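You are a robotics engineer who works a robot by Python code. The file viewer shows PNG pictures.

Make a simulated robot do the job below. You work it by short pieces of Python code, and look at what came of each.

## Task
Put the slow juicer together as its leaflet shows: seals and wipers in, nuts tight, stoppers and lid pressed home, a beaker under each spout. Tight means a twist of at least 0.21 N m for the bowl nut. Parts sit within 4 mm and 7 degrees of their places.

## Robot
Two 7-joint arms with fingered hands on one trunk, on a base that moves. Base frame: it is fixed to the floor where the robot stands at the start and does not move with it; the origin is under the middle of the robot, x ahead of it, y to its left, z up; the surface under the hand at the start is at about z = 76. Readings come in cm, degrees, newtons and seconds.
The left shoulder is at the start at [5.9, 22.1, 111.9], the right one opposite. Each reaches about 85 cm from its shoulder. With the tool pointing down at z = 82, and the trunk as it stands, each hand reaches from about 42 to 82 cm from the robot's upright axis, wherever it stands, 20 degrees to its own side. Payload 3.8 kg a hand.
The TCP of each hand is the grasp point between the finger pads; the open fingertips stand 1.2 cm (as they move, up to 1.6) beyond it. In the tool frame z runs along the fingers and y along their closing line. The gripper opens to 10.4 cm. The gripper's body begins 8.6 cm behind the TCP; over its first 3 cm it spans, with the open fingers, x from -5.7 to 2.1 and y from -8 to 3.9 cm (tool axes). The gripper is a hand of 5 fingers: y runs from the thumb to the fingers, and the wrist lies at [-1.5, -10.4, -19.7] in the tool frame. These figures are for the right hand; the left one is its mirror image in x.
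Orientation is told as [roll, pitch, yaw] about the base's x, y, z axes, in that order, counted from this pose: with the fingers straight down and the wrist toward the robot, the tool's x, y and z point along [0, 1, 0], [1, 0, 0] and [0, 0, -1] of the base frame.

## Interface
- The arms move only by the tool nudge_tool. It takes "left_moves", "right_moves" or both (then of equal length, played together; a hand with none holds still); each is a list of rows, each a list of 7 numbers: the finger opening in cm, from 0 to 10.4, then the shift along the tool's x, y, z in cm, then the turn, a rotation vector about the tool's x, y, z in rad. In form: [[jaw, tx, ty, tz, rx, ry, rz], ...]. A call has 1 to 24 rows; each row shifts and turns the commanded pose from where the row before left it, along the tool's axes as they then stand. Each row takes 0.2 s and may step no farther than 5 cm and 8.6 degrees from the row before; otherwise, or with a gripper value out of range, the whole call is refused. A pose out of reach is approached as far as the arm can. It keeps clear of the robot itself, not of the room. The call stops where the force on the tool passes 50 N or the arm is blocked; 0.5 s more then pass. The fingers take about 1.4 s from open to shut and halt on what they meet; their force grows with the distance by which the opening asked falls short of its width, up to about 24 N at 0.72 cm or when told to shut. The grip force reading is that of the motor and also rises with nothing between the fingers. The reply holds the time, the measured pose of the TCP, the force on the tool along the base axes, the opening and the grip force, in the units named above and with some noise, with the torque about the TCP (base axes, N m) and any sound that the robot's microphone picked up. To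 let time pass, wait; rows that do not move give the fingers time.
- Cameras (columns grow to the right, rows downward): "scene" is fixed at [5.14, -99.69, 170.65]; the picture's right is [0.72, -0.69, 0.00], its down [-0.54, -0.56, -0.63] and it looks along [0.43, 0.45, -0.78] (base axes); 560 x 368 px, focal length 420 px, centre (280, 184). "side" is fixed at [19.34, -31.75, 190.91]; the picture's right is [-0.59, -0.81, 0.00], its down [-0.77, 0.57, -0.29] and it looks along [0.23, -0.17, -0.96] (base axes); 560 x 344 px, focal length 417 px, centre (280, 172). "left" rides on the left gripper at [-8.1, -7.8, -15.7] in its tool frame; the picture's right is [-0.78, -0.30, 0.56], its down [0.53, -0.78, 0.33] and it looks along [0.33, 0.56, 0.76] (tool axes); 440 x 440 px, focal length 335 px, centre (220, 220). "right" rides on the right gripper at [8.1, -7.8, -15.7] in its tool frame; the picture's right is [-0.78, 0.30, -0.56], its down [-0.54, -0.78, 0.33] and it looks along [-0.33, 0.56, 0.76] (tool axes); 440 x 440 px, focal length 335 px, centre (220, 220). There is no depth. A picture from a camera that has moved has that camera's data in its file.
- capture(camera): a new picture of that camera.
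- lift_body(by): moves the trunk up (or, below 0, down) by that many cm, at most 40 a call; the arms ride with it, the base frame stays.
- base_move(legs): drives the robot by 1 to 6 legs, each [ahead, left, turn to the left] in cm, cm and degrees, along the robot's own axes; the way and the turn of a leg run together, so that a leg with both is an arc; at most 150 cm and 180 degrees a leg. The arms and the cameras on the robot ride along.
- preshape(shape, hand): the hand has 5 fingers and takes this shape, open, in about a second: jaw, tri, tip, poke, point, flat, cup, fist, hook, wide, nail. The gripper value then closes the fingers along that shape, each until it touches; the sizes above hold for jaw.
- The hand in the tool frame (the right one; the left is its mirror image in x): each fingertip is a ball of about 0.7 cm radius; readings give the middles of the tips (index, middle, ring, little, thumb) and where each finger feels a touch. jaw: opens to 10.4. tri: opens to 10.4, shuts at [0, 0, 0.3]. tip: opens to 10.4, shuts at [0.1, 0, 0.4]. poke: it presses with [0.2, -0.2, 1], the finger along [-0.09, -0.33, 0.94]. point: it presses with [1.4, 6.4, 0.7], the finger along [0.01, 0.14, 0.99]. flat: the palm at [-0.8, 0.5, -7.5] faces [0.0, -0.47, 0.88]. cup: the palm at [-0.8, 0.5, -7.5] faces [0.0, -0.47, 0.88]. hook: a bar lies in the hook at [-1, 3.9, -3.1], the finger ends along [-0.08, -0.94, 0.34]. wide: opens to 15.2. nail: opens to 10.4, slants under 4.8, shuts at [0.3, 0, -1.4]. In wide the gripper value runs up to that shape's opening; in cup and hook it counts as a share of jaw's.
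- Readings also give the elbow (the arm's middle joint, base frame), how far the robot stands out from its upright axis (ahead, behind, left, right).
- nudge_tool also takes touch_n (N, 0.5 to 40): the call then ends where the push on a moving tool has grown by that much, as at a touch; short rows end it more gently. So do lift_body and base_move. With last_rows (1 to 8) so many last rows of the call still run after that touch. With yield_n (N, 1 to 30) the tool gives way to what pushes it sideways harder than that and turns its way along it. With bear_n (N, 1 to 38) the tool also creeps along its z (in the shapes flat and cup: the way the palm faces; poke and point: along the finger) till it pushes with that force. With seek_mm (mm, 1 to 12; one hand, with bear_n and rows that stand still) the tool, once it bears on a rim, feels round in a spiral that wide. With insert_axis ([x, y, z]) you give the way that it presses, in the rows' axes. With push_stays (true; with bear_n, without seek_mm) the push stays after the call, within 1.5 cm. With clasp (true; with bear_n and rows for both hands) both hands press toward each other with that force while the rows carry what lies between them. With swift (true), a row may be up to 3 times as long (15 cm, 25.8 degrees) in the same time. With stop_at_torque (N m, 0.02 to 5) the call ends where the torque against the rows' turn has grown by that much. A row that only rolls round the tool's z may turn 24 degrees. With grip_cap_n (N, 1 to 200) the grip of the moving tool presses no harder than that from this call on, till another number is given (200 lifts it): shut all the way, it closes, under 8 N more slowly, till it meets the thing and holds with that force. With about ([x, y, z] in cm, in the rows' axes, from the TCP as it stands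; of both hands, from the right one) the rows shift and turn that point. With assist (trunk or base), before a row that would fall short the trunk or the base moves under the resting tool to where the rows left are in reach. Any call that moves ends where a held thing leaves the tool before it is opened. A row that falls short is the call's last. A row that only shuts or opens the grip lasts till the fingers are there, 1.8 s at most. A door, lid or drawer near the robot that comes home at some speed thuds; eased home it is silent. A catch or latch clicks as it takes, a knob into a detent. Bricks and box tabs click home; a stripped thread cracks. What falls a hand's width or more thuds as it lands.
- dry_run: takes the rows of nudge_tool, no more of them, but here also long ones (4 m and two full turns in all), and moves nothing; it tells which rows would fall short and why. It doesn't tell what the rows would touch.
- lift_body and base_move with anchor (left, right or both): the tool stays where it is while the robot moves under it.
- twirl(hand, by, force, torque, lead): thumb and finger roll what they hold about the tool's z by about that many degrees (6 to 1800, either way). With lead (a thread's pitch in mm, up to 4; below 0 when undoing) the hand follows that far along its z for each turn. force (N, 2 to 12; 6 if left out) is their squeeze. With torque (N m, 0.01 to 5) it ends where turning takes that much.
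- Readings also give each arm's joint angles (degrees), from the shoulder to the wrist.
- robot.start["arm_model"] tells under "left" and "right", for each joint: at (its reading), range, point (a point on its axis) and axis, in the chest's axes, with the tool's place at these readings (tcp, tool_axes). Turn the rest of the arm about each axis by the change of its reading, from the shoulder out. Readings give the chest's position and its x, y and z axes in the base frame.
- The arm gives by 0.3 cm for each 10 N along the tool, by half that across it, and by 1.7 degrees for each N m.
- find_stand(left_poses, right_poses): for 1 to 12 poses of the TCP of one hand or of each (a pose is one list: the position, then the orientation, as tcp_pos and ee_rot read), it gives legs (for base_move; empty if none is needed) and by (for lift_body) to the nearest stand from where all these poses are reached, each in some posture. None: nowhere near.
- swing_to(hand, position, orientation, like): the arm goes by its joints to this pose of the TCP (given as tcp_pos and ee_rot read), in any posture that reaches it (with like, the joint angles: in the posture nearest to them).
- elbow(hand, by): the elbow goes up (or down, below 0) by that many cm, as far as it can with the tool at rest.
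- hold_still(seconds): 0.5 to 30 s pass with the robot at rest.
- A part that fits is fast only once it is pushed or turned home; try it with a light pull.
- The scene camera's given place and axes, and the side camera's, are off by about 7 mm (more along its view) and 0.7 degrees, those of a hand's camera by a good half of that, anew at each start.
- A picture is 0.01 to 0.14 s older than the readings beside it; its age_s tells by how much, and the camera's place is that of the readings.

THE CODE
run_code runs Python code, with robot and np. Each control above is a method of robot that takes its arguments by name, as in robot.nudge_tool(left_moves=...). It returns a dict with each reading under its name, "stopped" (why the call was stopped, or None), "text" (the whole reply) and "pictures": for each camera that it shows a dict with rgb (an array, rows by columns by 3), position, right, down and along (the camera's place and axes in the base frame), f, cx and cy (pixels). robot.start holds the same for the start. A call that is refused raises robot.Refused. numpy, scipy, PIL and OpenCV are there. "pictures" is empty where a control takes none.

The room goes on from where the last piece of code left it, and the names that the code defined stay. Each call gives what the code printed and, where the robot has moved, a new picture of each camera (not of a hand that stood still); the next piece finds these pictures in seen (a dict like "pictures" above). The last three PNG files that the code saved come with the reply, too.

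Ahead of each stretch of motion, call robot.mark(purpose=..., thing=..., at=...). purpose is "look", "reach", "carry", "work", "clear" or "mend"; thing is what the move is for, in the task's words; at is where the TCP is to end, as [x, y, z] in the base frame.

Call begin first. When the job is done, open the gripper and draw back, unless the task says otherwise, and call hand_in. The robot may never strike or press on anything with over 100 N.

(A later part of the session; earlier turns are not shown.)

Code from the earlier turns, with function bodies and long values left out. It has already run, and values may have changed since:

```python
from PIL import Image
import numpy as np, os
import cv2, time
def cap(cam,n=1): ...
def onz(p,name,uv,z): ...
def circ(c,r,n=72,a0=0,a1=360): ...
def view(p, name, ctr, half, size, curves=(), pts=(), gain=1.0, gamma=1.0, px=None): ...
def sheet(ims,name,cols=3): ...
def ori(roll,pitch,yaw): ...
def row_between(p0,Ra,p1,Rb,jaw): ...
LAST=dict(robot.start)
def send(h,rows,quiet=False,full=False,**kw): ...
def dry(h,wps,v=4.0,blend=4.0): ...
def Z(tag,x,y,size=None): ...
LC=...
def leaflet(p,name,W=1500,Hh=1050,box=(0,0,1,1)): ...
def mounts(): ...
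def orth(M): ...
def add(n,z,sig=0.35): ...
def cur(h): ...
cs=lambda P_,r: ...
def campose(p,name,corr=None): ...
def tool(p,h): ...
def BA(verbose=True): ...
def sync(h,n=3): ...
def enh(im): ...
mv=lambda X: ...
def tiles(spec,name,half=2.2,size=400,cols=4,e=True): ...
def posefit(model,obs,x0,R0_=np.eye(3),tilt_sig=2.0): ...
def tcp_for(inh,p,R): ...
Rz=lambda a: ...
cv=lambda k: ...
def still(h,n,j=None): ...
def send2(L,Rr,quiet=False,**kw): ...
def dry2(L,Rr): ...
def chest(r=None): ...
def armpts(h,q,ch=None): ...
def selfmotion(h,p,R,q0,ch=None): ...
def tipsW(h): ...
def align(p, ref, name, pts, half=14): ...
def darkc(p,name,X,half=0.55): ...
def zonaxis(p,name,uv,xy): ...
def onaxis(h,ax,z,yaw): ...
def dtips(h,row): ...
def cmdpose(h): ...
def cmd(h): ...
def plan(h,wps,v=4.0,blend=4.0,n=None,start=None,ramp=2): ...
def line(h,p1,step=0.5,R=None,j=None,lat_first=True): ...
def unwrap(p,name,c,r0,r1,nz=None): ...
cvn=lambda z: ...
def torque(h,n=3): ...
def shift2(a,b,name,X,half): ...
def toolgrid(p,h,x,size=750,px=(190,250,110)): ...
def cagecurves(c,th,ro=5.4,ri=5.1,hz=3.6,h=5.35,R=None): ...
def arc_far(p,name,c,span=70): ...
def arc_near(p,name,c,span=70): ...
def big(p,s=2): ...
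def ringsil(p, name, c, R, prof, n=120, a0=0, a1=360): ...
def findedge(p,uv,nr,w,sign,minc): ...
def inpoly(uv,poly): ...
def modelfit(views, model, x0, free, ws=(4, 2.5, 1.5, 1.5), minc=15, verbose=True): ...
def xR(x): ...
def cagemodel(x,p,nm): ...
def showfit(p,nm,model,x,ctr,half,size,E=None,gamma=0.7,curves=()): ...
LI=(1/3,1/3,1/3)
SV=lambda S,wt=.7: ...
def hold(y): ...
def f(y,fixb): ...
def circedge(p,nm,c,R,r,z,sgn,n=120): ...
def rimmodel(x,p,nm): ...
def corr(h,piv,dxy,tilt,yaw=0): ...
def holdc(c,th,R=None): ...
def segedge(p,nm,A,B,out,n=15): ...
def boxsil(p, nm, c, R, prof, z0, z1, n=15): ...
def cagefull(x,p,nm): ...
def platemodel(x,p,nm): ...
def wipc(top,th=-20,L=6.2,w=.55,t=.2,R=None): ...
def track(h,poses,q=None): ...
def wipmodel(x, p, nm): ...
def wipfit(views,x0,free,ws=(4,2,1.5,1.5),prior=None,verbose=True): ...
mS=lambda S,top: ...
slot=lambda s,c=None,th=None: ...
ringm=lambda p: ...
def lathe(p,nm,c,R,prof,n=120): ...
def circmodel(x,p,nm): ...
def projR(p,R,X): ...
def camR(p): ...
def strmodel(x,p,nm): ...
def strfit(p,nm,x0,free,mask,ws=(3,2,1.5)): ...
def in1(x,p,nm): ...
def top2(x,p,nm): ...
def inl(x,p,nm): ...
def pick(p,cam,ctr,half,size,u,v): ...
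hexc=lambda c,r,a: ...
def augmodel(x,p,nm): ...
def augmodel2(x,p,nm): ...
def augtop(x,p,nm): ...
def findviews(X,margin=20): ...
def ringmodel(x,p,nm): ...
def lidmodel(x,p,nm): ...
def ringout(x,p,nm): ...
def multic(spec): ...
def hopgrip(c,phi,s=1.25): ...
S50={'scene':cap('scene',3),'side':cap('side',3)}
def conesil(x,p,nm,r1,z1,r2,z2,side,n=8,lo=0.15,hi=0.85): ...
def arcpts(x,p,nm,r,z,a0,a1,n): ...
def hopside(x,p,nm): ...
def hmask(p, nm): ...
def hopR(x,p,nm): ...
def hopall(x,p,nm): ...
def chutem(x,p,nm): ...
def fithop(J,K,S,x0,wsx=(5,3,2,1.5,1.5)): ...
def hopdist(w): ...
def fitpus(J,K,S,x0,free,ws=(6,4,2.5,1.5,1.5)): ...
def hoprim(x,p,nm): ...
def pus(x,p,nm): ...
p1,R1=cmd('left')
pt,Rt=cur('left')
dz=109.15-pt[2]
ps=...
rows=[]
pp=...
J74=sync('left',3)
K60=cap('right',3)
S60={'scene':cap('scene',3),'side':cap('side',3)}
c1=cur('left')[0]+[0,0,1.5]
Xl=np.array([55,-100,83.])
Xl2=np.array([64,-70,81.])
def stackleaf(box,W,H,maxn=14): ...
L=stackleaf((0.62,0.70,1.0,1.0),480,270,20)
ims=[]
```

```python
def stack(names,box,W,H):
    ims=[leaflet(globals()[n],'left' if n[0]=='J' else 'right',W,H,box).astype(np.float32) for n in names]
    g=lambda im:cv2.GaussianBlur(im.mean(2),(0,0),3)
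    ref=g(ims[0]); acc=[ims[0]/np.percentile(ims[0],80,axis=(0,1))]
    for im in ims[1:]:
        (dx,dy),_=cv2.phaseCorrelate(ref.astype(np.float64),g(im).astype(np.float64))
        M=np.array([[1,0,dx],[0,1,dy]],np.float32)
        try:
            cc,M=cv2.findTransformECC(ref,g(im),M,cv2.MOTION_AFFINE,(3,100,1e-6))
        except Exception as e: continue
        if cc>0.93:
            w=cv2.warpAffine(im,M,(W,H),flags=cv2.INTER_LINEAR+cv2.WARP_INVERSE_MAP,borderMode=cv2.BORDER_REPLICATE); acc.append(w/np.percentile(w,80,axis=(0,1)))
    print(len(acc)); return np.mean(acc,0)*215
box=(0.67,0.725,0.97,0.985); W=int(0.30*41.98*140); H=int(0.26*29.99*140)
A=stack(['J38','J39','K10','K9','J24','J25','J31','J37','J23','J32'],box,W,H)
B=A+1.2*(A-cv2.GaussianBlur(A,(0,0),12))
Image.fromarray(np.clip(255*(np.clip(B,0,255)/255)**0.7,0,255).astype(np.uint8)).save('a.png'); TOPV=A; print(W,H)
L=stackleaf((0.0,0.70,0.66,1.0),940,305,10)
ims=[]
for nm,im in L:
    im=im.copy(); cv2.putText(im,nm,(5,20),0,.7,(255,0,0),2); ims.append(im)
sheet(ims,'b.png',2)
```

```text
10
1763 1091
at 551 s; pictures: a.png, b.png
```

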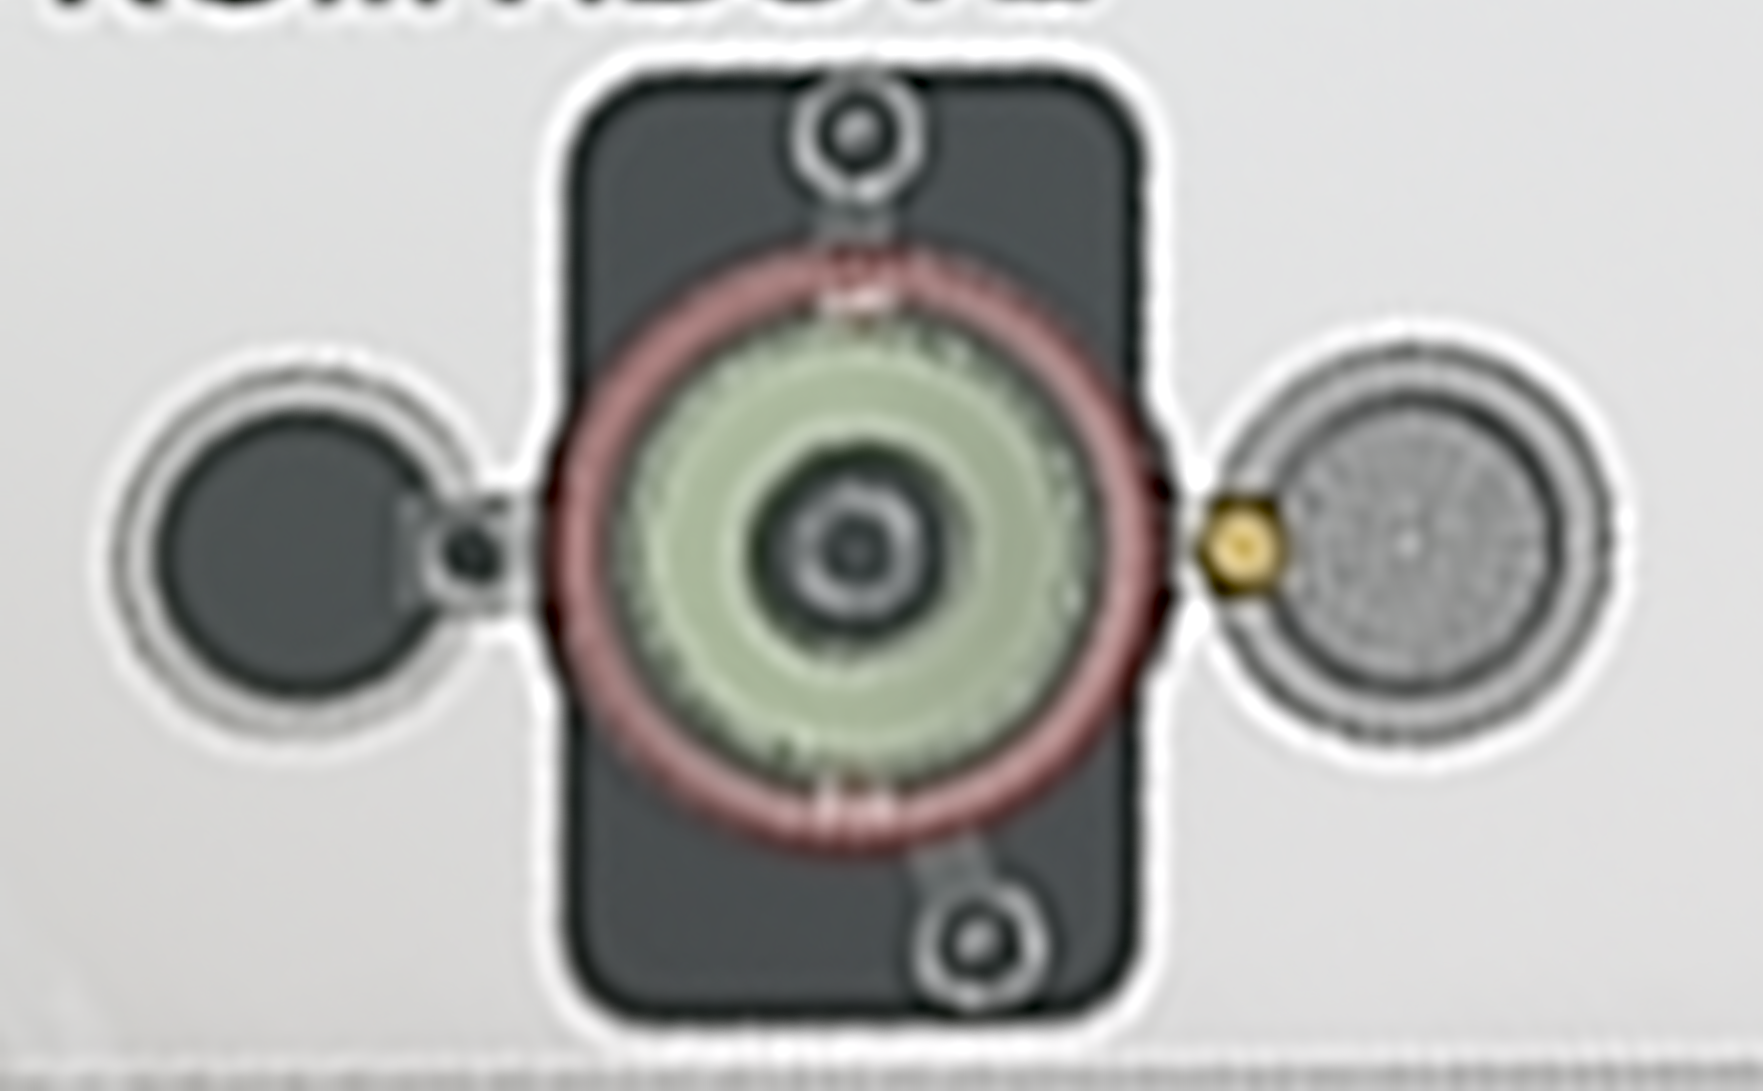

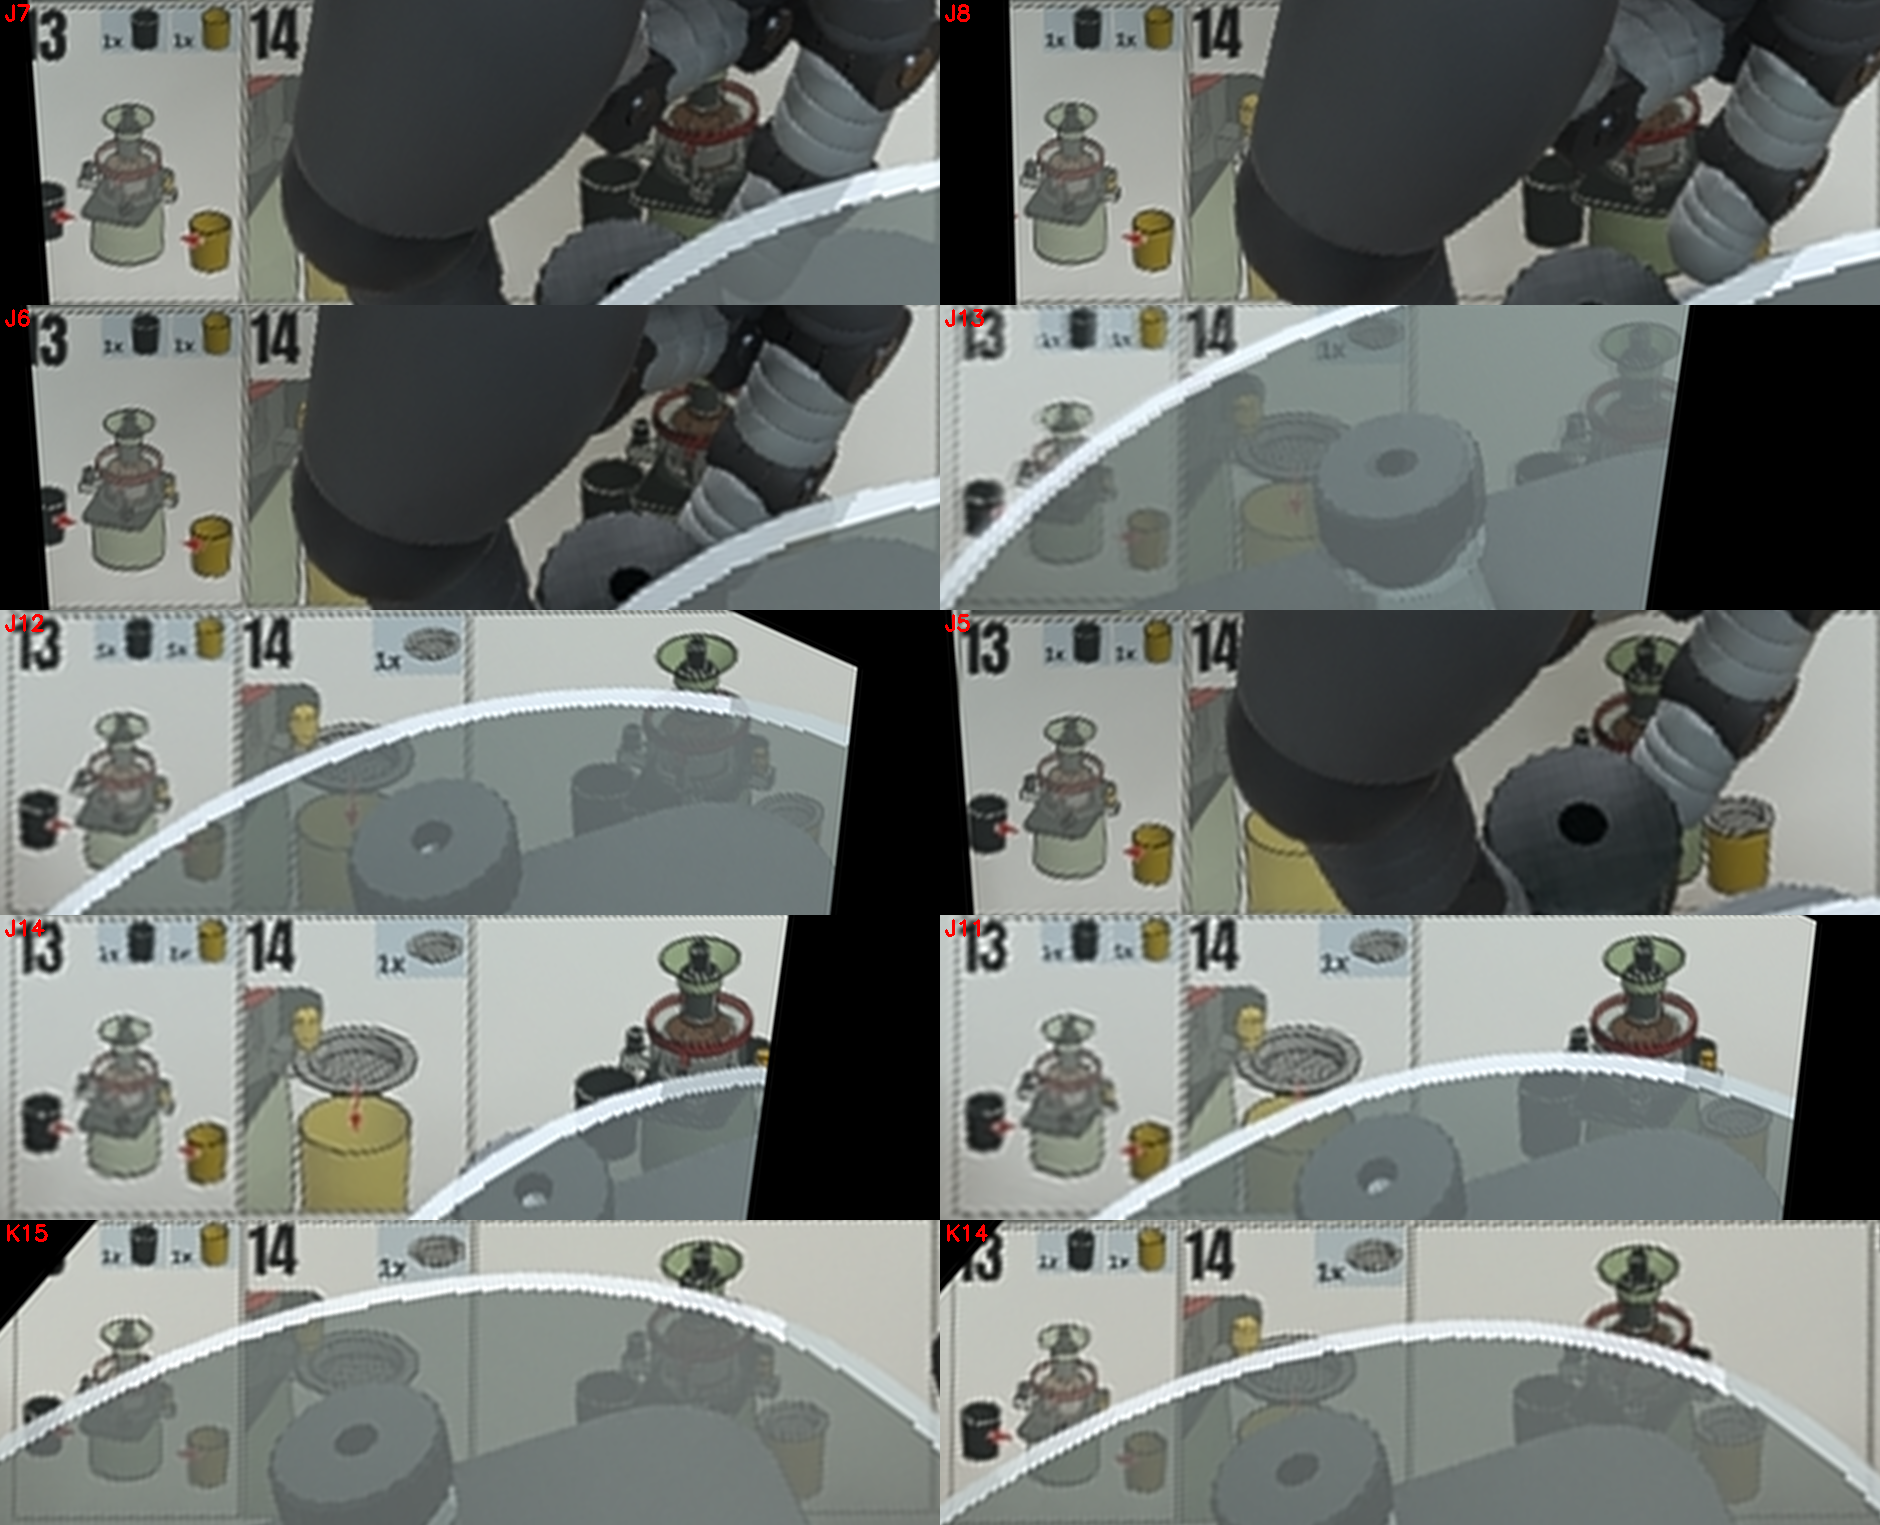

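```python
def beak(x,p,nm):
    parts=[arcpts(x,p,nm,x[5],0,80,280,40),arcpts(x,p,nm,x[6],x[7],-55,55,14)]
    for s in (1,-1): parts+=[conesil(x,p,nm,x[5],0,x[6],x[7],s,14,.08,.9)]
    return np.concatenate([a for a,b in parts]),np.concatenate([b for a,b in parts])
xk=np.r_[64.4,-54.5,86.3,0,0,4.3,3.7,-9.9]; xy_=np.r_[74.7,-58.2,86.3,0,0,4.3,3.7,-9.9]
fv=findviews(np.array([64.4,-54.5,82.]),50); print(fv[:16])
ims=[]
for d,nm,cam in fv[:12]:
    im=showfit(globals()[nm],cam,beak,xk,xk[:3]-[0,0,4],9,480); cv2.putText(im,nm,(5,20),0,.7,(255,0,0),2); ims.append(im)
sheet(ims,'a.png',4)
fv=findviews(np.array([53.9,-51.1,77.]),40); print(fv[:16])
ims=[]
for d,nm,cam in fv[:8]:
    im=view(globals()[nm],cam,np.array([53.9,-51.1,77.]),6,480,gamma=.8); cv2.putText(im,nm,(5,20),0,.7,(255,0,0),2); ims.append(im)
sheet(ims,'b.png',4)
```

```text
[(20.9, 'J28', 'left'), (23.9, 'J29', 'left'), (26.2, 'J27', 'left'), (26.3, 'J26', 'left'), (28.0, 'J59', 'left'), (28.0, 'J60', 'left'), (28.7, 'J57', 'left'), (33.6, 'J64', 'left'), (33.7, 'J63', 'left'), (35.3, 'K31', 'right'), (36.0, 'K1', 'right'), (36.1, 'J61', 'left'), (36.1, 'J62', 'left'), (36.5, 'K21', 'right'), (36.8, 'K24', 'right'), (37.4, 'K30', 'right')]
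[(22.4, 'J58', 'left'), (24.8, 'J59', 'left'), (24.8, 'J60', 'left'), (25.5, 'J57', 'left'), (27.3, 'K2', 'right'), (27.4, 'K3', 'right'), (31.1, 'K12', 'right'), (31.3, 'K23', 'right'), (31.6, 'K22', 'right'), (33.1, 'K31', 'right'), (34.4, 'K21', 'right'), (34.5, 'K1', 'right'), (34.6, 'K24', 'right'), (35.2, 'K30', 'right'), (35.6, 'K11', 'right'), (35.7, 'J4', 'left')]
at 551 s; pictures: a.png, b.png
```

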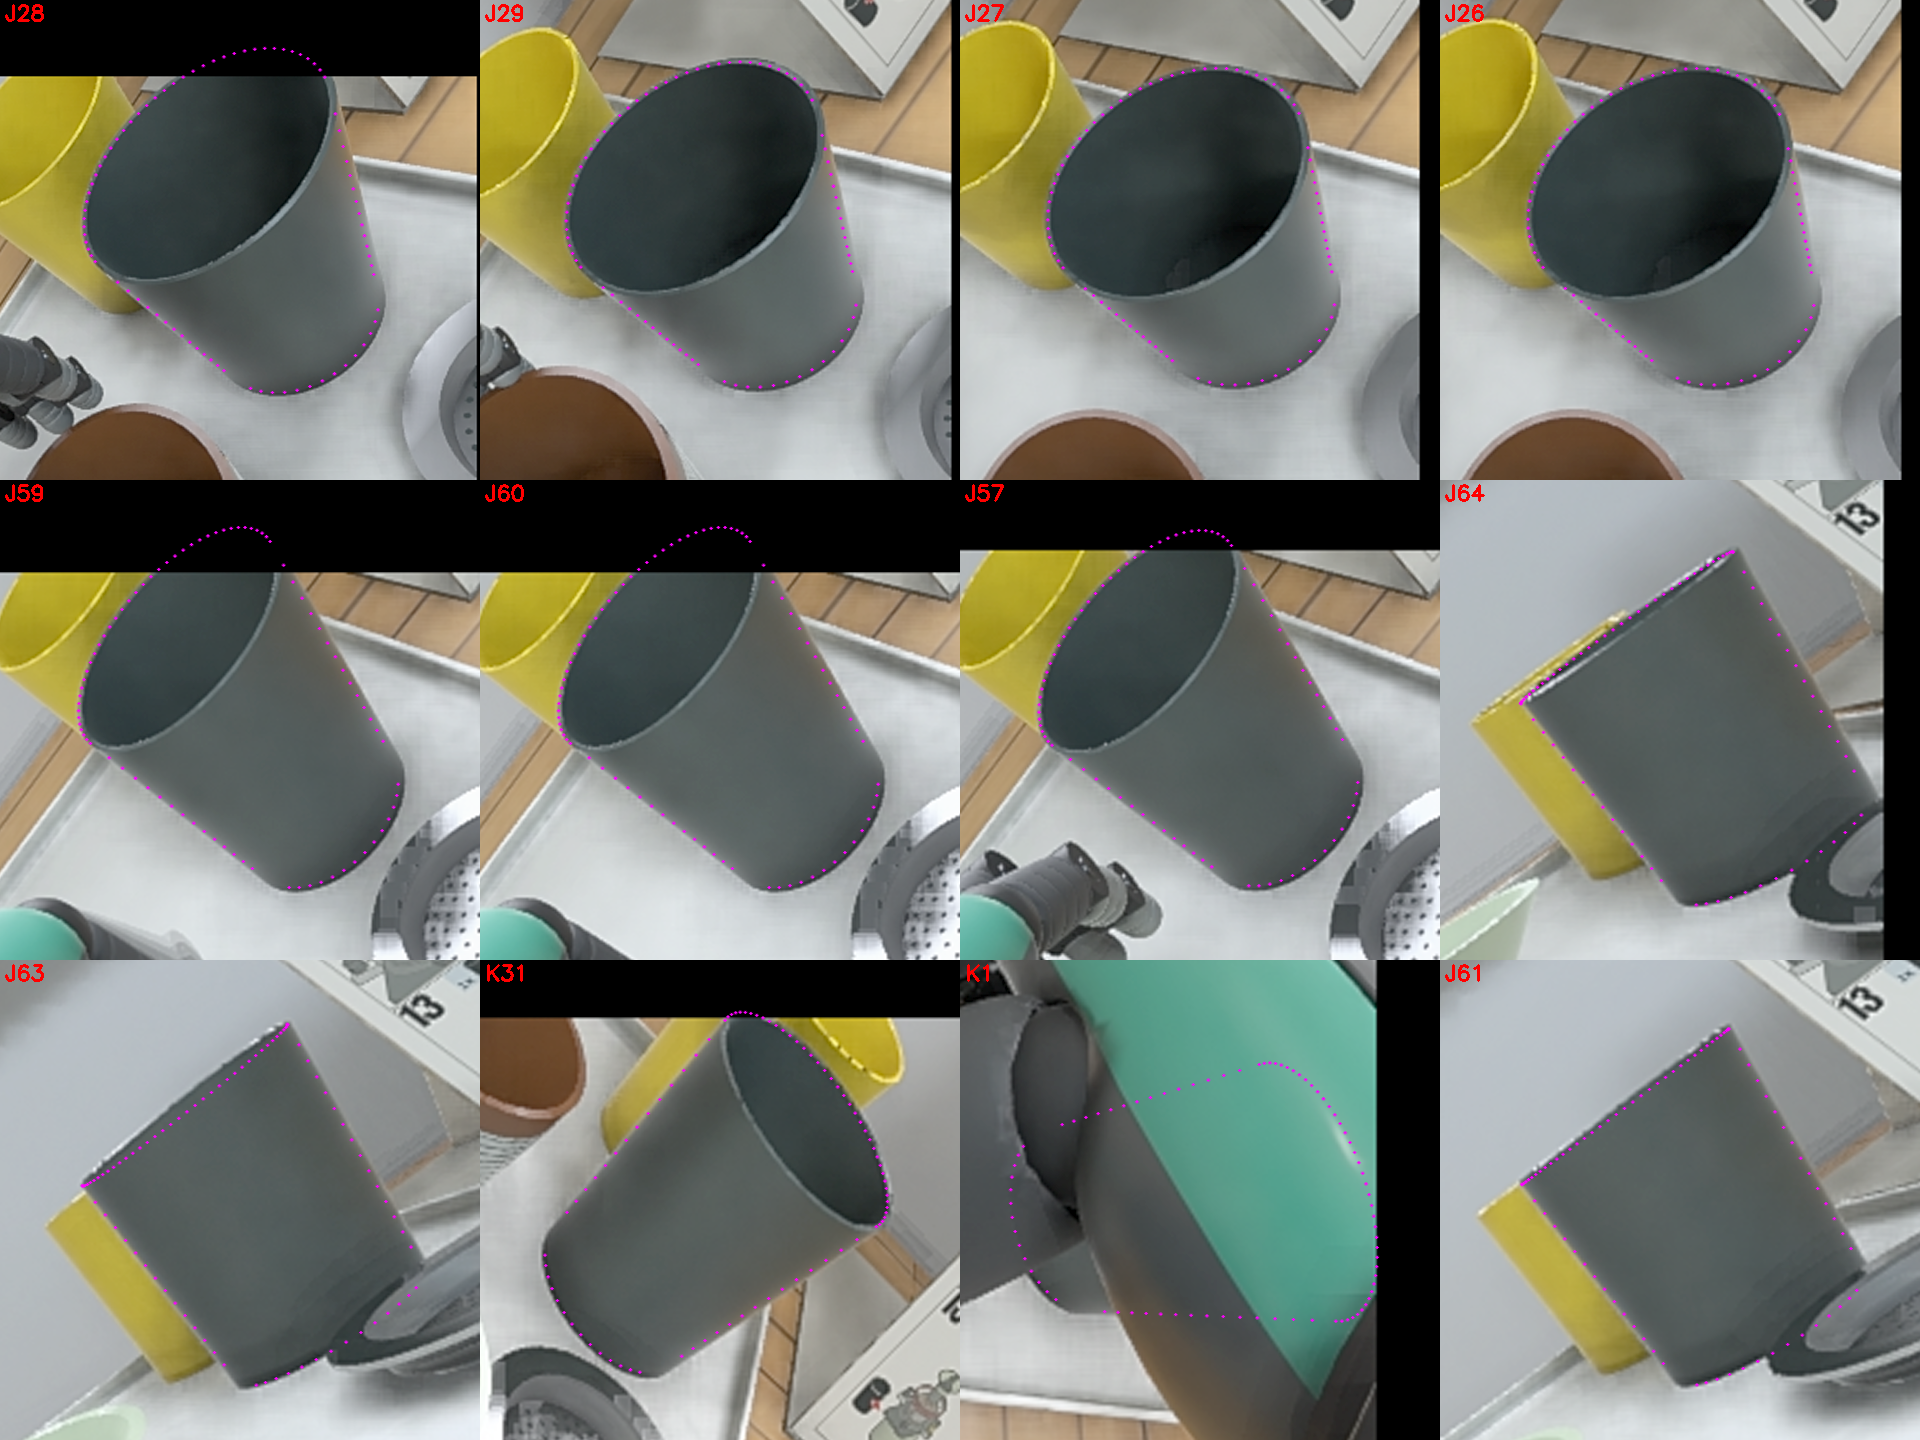

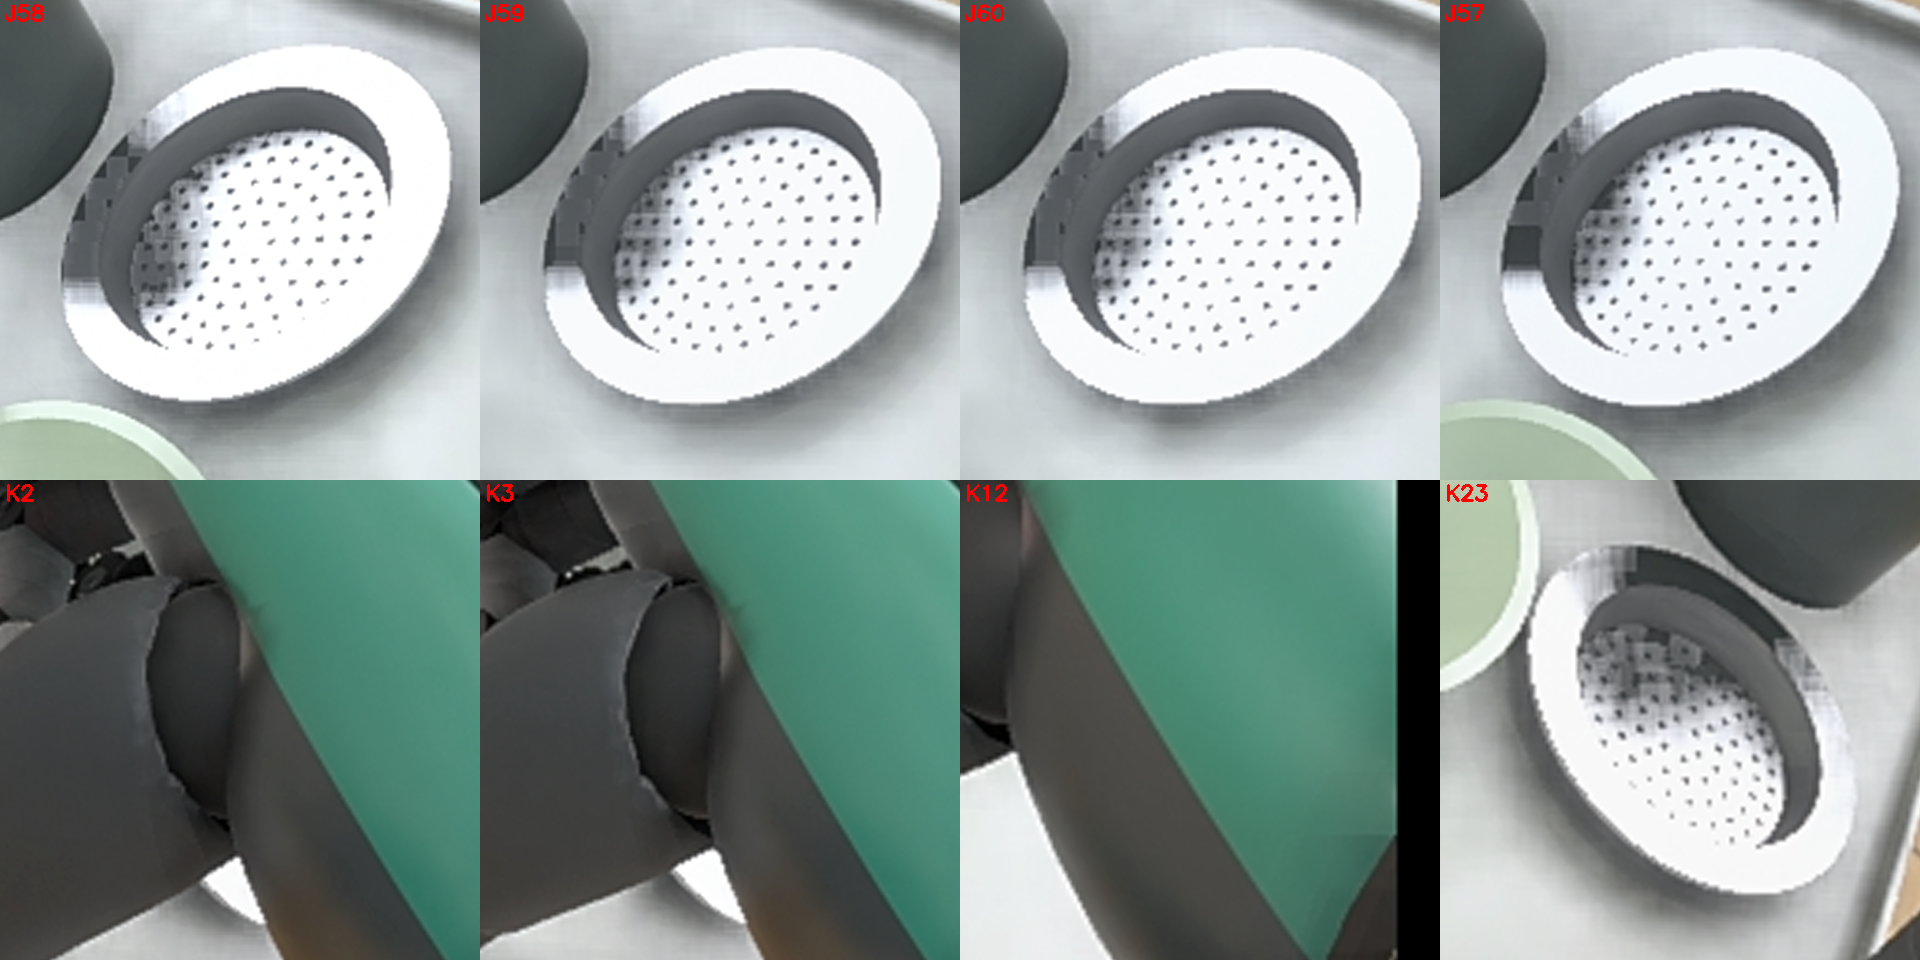

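```python
border=[[(-500,-900),(940,-900),(940,3),(-500,3)],[(437,-900),(1400,-900),(1400,900),(437,900)]]
G=globals()
cm_=lambda n:'left' if n[0]=='J' else 'right'
V=[(G[n],cm_(n),dict(minc=12,sign=LI,mask=border)) for n in ('J29','J26','J57','J64','K31','K21','K30')]+[(S50[k],k,dict(minc=12,sign=LI,ws=.5,wt=.6)) for k in('scene','side')]
xk=modelfit(V,beak,xk,[0,1,2,5,6,7],ws=(3,2,1.5))
fv=findviews(np.array([74.7,-58.2,82.]),45); print([(d,n) for d,n,c in fv[:22]])
YS=(0.4,0.3,-0.7)
V=[(G[n],cm_(n),dict(minc=25,sign=(-.35,-.3,.65),mask=border)) for n in ('J29','J26','J64','J62','K53','K56','J72','J73')]+[(S50[k],k,dict(minc=25,sign=(-.35,-.3,.65),ws=.5,wt=.6)) for k in('scene','side')]
xy_=modelfit(V,beak,np.r_[74.7,-58.2,xk[2:]],[0,1,2,5,6],ws=(3,2,1.5))
sheet([showfit(v[0],v[1],beak,xy_,xy_[:3]-[0,0,4],9,380) for v in V],'a.png',5)
sv=multic([(5,None,60,None,0),(6,None,40,70,180),(7,8,30,50,180)])
xv=np.r_[53.9,-51.1,77.8,0,0,4.85,3.6,3.45,-1.2]
def svf(x,p,nm): return sv(x,p,nm)
ims=[]
for n in ('J58','J57','K23','K22','K31','K21'): ims.append(showfit(G[n],cm_(n),sv,xv,xv[:3],6,480))
for n in ('J62','J64'): ims.append(view(G[n],'left',xv[:3],6,480,gamma=.7,curves=[circ(xv[:3],4.85)]))
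sheet(ims,'b.png',4)
```

```text
[ 64.24 -54.45  86.37   0.     0.     4.27   3.86  -9.91] n 608 med 0.24
[(21.5, 'J22'), (22.5, 'J15'), (28.0, 'J28'), (31.0, 'J29'), (33.3, 'J26'), (33.3, 'J27'), (35.6, 'J57'), (44.4, 'J64'), (44.5, 'J63'), (44.6, 'K32'), (46.4, 'J4'), (46.9, 'J61'), (46.9, 'J62'), (53.4, 'J12'), (53.7, 'J44'), (53.7, 'J45'), (53.9, 'J13'), (54.3, 'J31'), (54.7, 'J14'), (55.3, 'J11'), (55.9, 'J48'), (56.2, 'J30')]
[ 74.69 -58.16  86.38   0.     0.     4.37   3.87  -9.91] n 130 med 0.13
at 551 s; pictures: a.png, b.png
```

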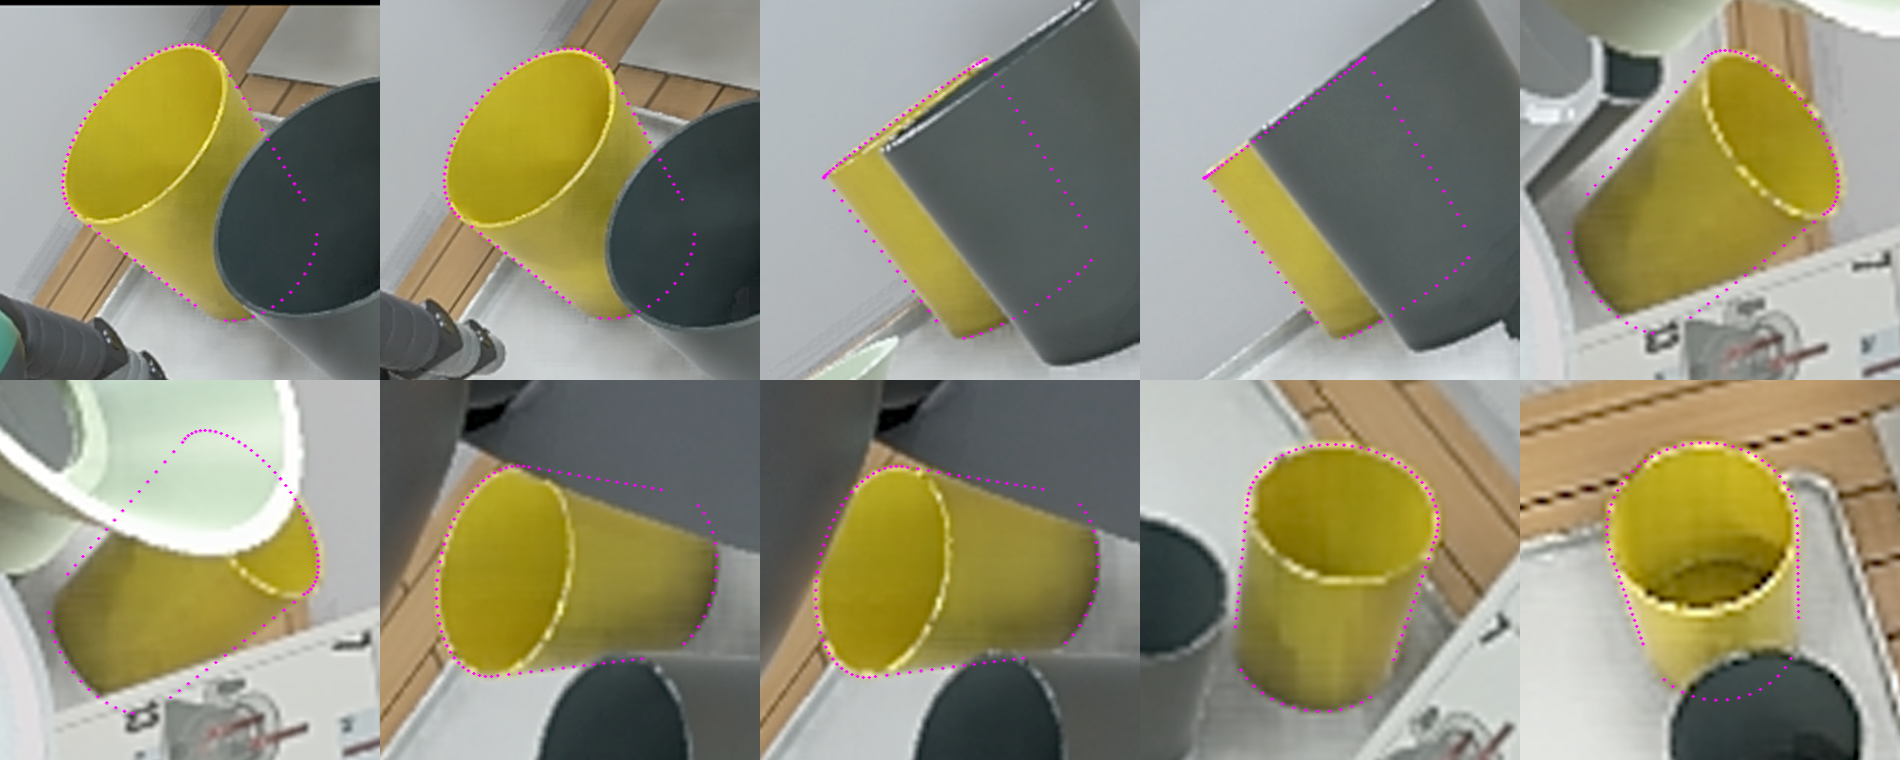

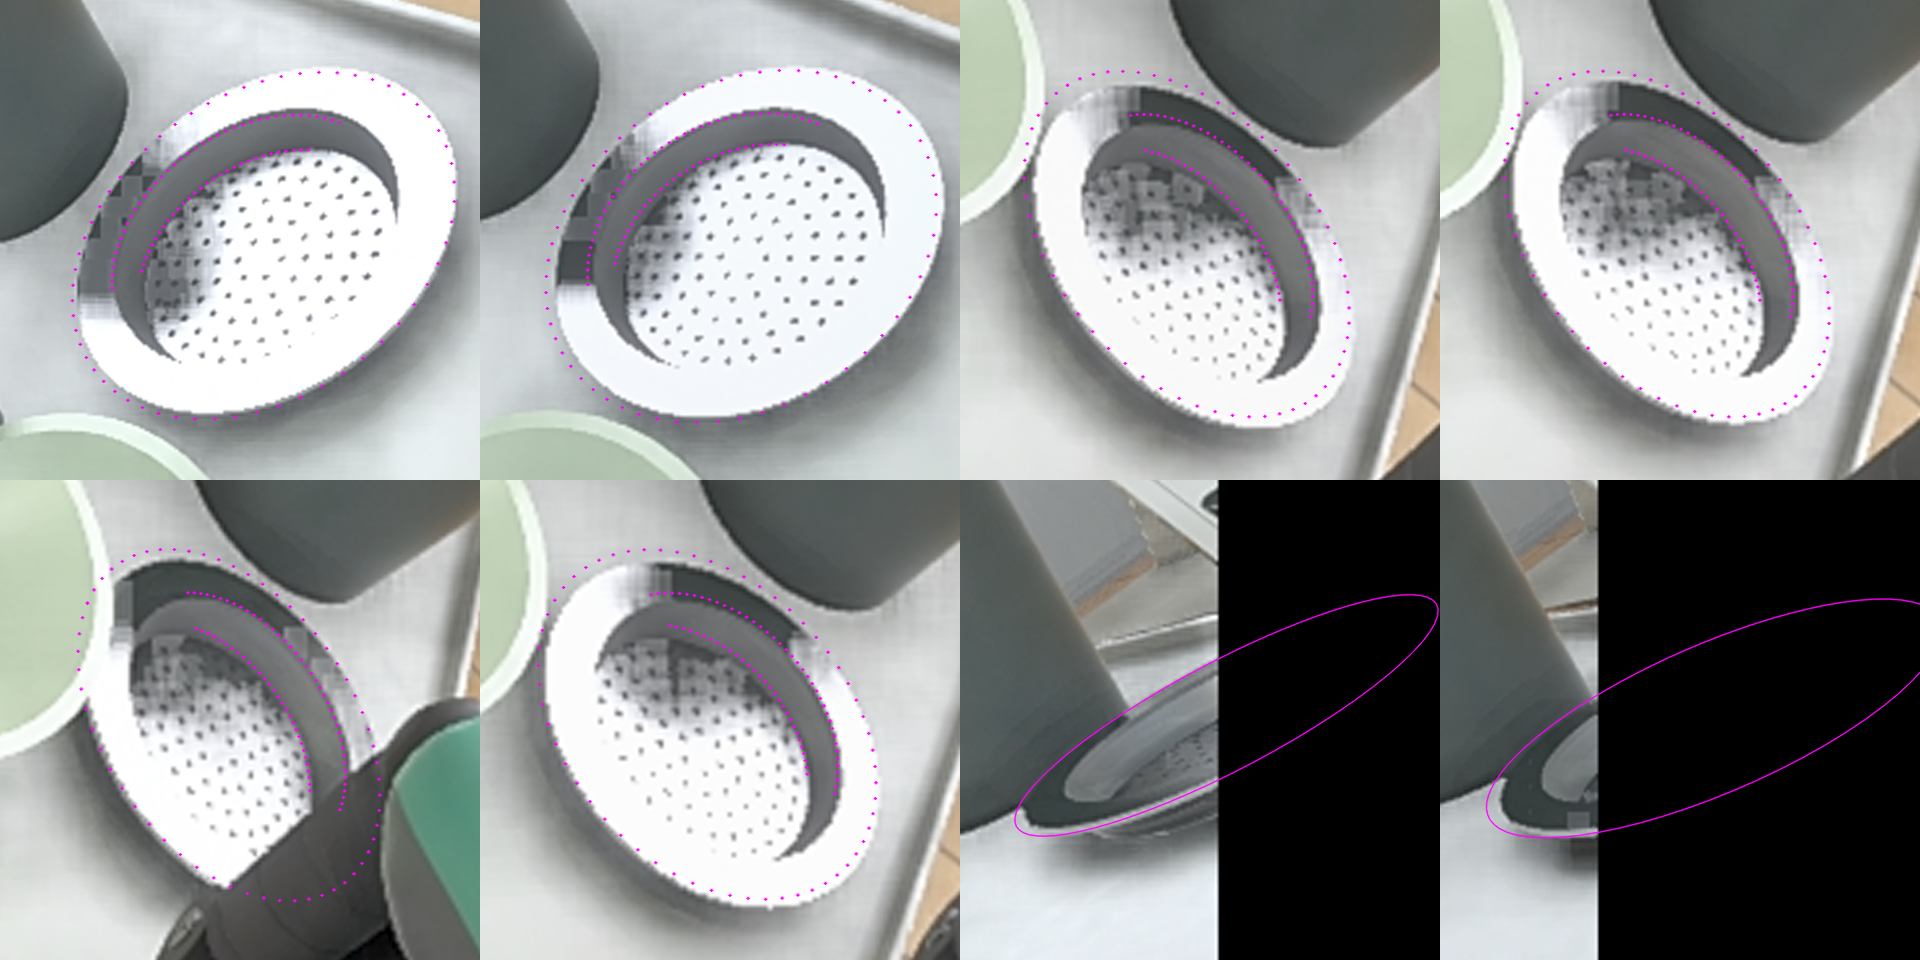

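```python
xv=np.r_[53.9,-51.35,77.8,0,0,4.8,3.6,3.45,-1.2]
V=[(G[n],cm_(n),dict(minc=10,mask=border)) for n in ('J58','J57','K23','K22','K21','J62','J64')]+[(S50[k],k,dict(minc=10,ws=.5,wt=.6)) for k in('scene','side')]
xv=modelfit(V,sv,xv,[0,1,2,5,6,7,8],ws=(3,2,1.5,1.5))
ims=[showfit(v[0],v[1],sv,xv,xv[:3],6,480) for v in V[:4]+V[5:]]
sheet(ims,'b.png',4)
print(LAST['text'][:3000])
```

```text
[ 53.7  -51.25  77.85   0.     0.     4.79   3.61   3.24  -1.17] n 870 med 0.25
t: 551.4
left_tcp_pos: [36.19, -79.53, 109.25]
left_ee_rot: [-2.7, 0.2, -45.1]
left_wrist_force: [-0.1, 0.0, -0.6]
left_ft_torque: [-0.01, 0.0, 0.0]
left_opening: 1.53
left_finger_force: 10.3
left_shape: tri
left_fingertips: [[-0.87, 1.31, 0.41], [0.75, 1.35, 0.42], [2.42, -0.49, -6.49], [3.73, -0.44, -6.99], [0.02, -2.03, 0.3]]
left_touch: [[-0.74, 0.86, 0.41], [0.54, 0.94, 0.43], -, -, [0.02, -1.41, 0.34]]
left_joint angles: [128.8, -4.2, -92.0, 75.3, 87.7, -73.0, 63.9]
left_elbow: [35.96, -38.08, 125.32]
right_tcp_pos: [27.06, -99.22, 107.05]
right_ee_rot: [-0.1, 0.0, 50.0]
right_wrist_force: [0.4, 0.3, 0.8]
right_ft_torque: [-0.02, 0.03, -0.02]
right_opening: 1.87
right_finger_force: 0.0
right_shape: tip
right_fingertips: [[-0.08, 1.7, 0.42], [-0.88, -0.37, -4.72], [-2.4, -0.63, -5.47], [-3.56, -0.86, -6.18], [0.06, -1.79, 0.31]]
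right_joint angles: [98.3, 72.5, -61.1, 73.3, 117.8, -102.3, -63.4]
right_elbow: [-4.16, -92.57, 112.84]
left joints allow a turn about the tool's z of: [100.0, -40.0]
trunk travel left (down, up): [-20.0, 25.6]
robot x, y, heading: [0.64, -40.46, -24.1]
stands out: [54.9, 38.3, 31.7, 58.3]
chest position: [2.36, -41.57, 112.62]
chest axes: [[0.8972, -0.4059, -0.174], [0.4123, 0.9111, 0.0002], [0.1585, -0.0719, 0.9847]]
at 551 s; pictures: b.png
```

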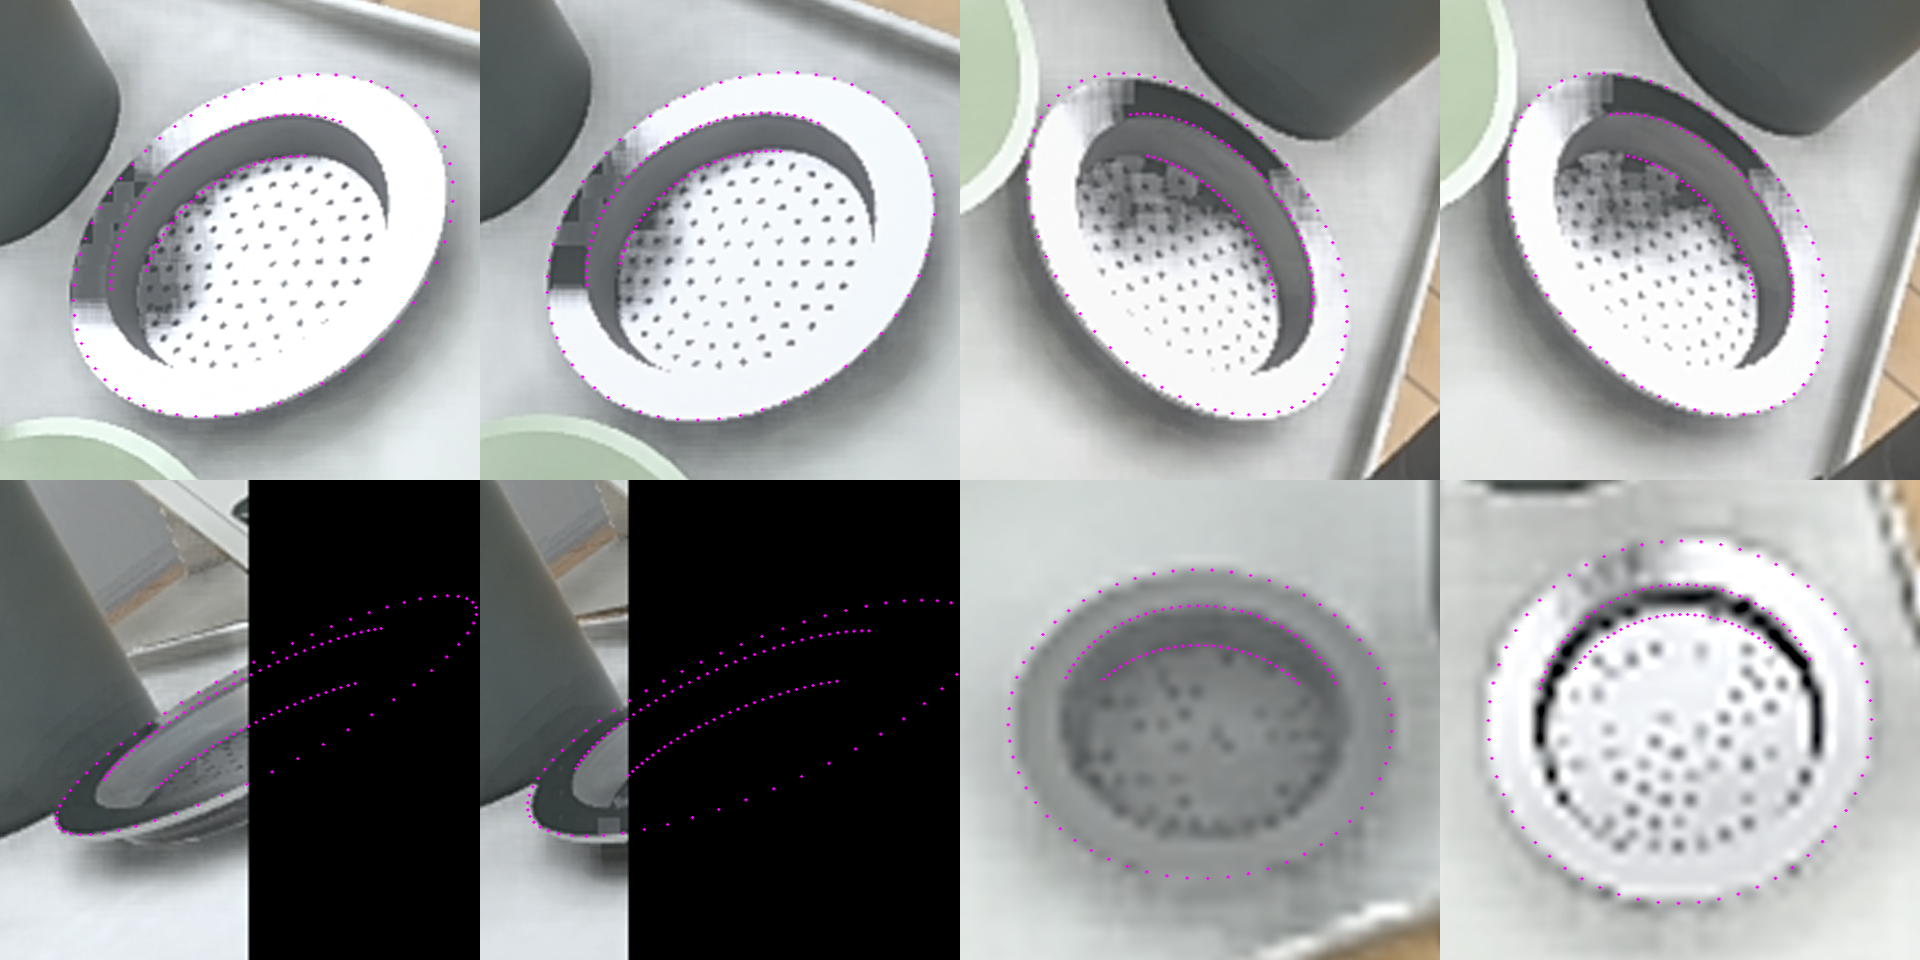

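```python
pS=S50['side']
for px in [(305,216),(260,65),(450,100),(467,134),(503,134),(460,38)]: print(px,np.round(onz(pS,'side',px,77 if px[0]<400 else 76),1))
ang=np.radians(5.1); eL=np.array([np.cos(ang),np.sin(ang),0]); eS=np.array([-np.sin(ang),np.cos(ang),0]); AX3=np.array([36.04,-79.38,0])
TB=AX3+13.3*eS; TY=AX3-13.3*eS; print(TB,TY)
def bgrip(c,yaw,roll,d=1.35):
    R=ori(roll,0,yaw); return np.array([c[0],c[1],c[2]-d-0.38])-R[:,2]*0.38+R[:,1]*0.1,R
pB,RB=bgrip(xk[:3],-60,-20); print(pB)
p1,R1=cmd('left')
wpsB=[(p1+[0,0,5.5],R1,5.0),((48,-68,113),ori(-8,0,-50),8),((62.5,-55.5,97),RB,10.4),(pB+[0,0,4.5],RB,10.4)]
pD,RD=bgrip(np.r_[TB[:2],85.92],-20,-20)
wpsD=[(pB,RB,8),(pB+[-1,0,4.8],RB,8),((48,-57,90),ori(-20,0,-40),8),(pD+eS*6.5+eL*2+[0,0,2.5],ori(-20,0,-24),8),(pD+eS*2+[0,0,0.7],RD,8),(pD,RD,8)]
r=dry('left',wpsB,v=4,blend=3)
r=dry('left',wpsB+wpsD,v=4,blend=3)
```

```text
(305, 216) [ 32.2 -50.   77. ]
(260, 65) [ 78.3 -67.4  77. ]
(450, 100) [  34.7 -107.6   76. ]
(467, 134) [  23.5 -104.1   76. ]
(503, 134) [  17.2 -112.7   76. ]
(460, 38) [  49.  -125.2   76. ]
[ 34.86 -66.13   0.  ] [ 37.22 -92.63   0.  ]
[ 64.4  -54.47  84.99]
17 rows: every row is in reach
28 rows: every row is in reach
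at 551 s; pictures: scene, side
```

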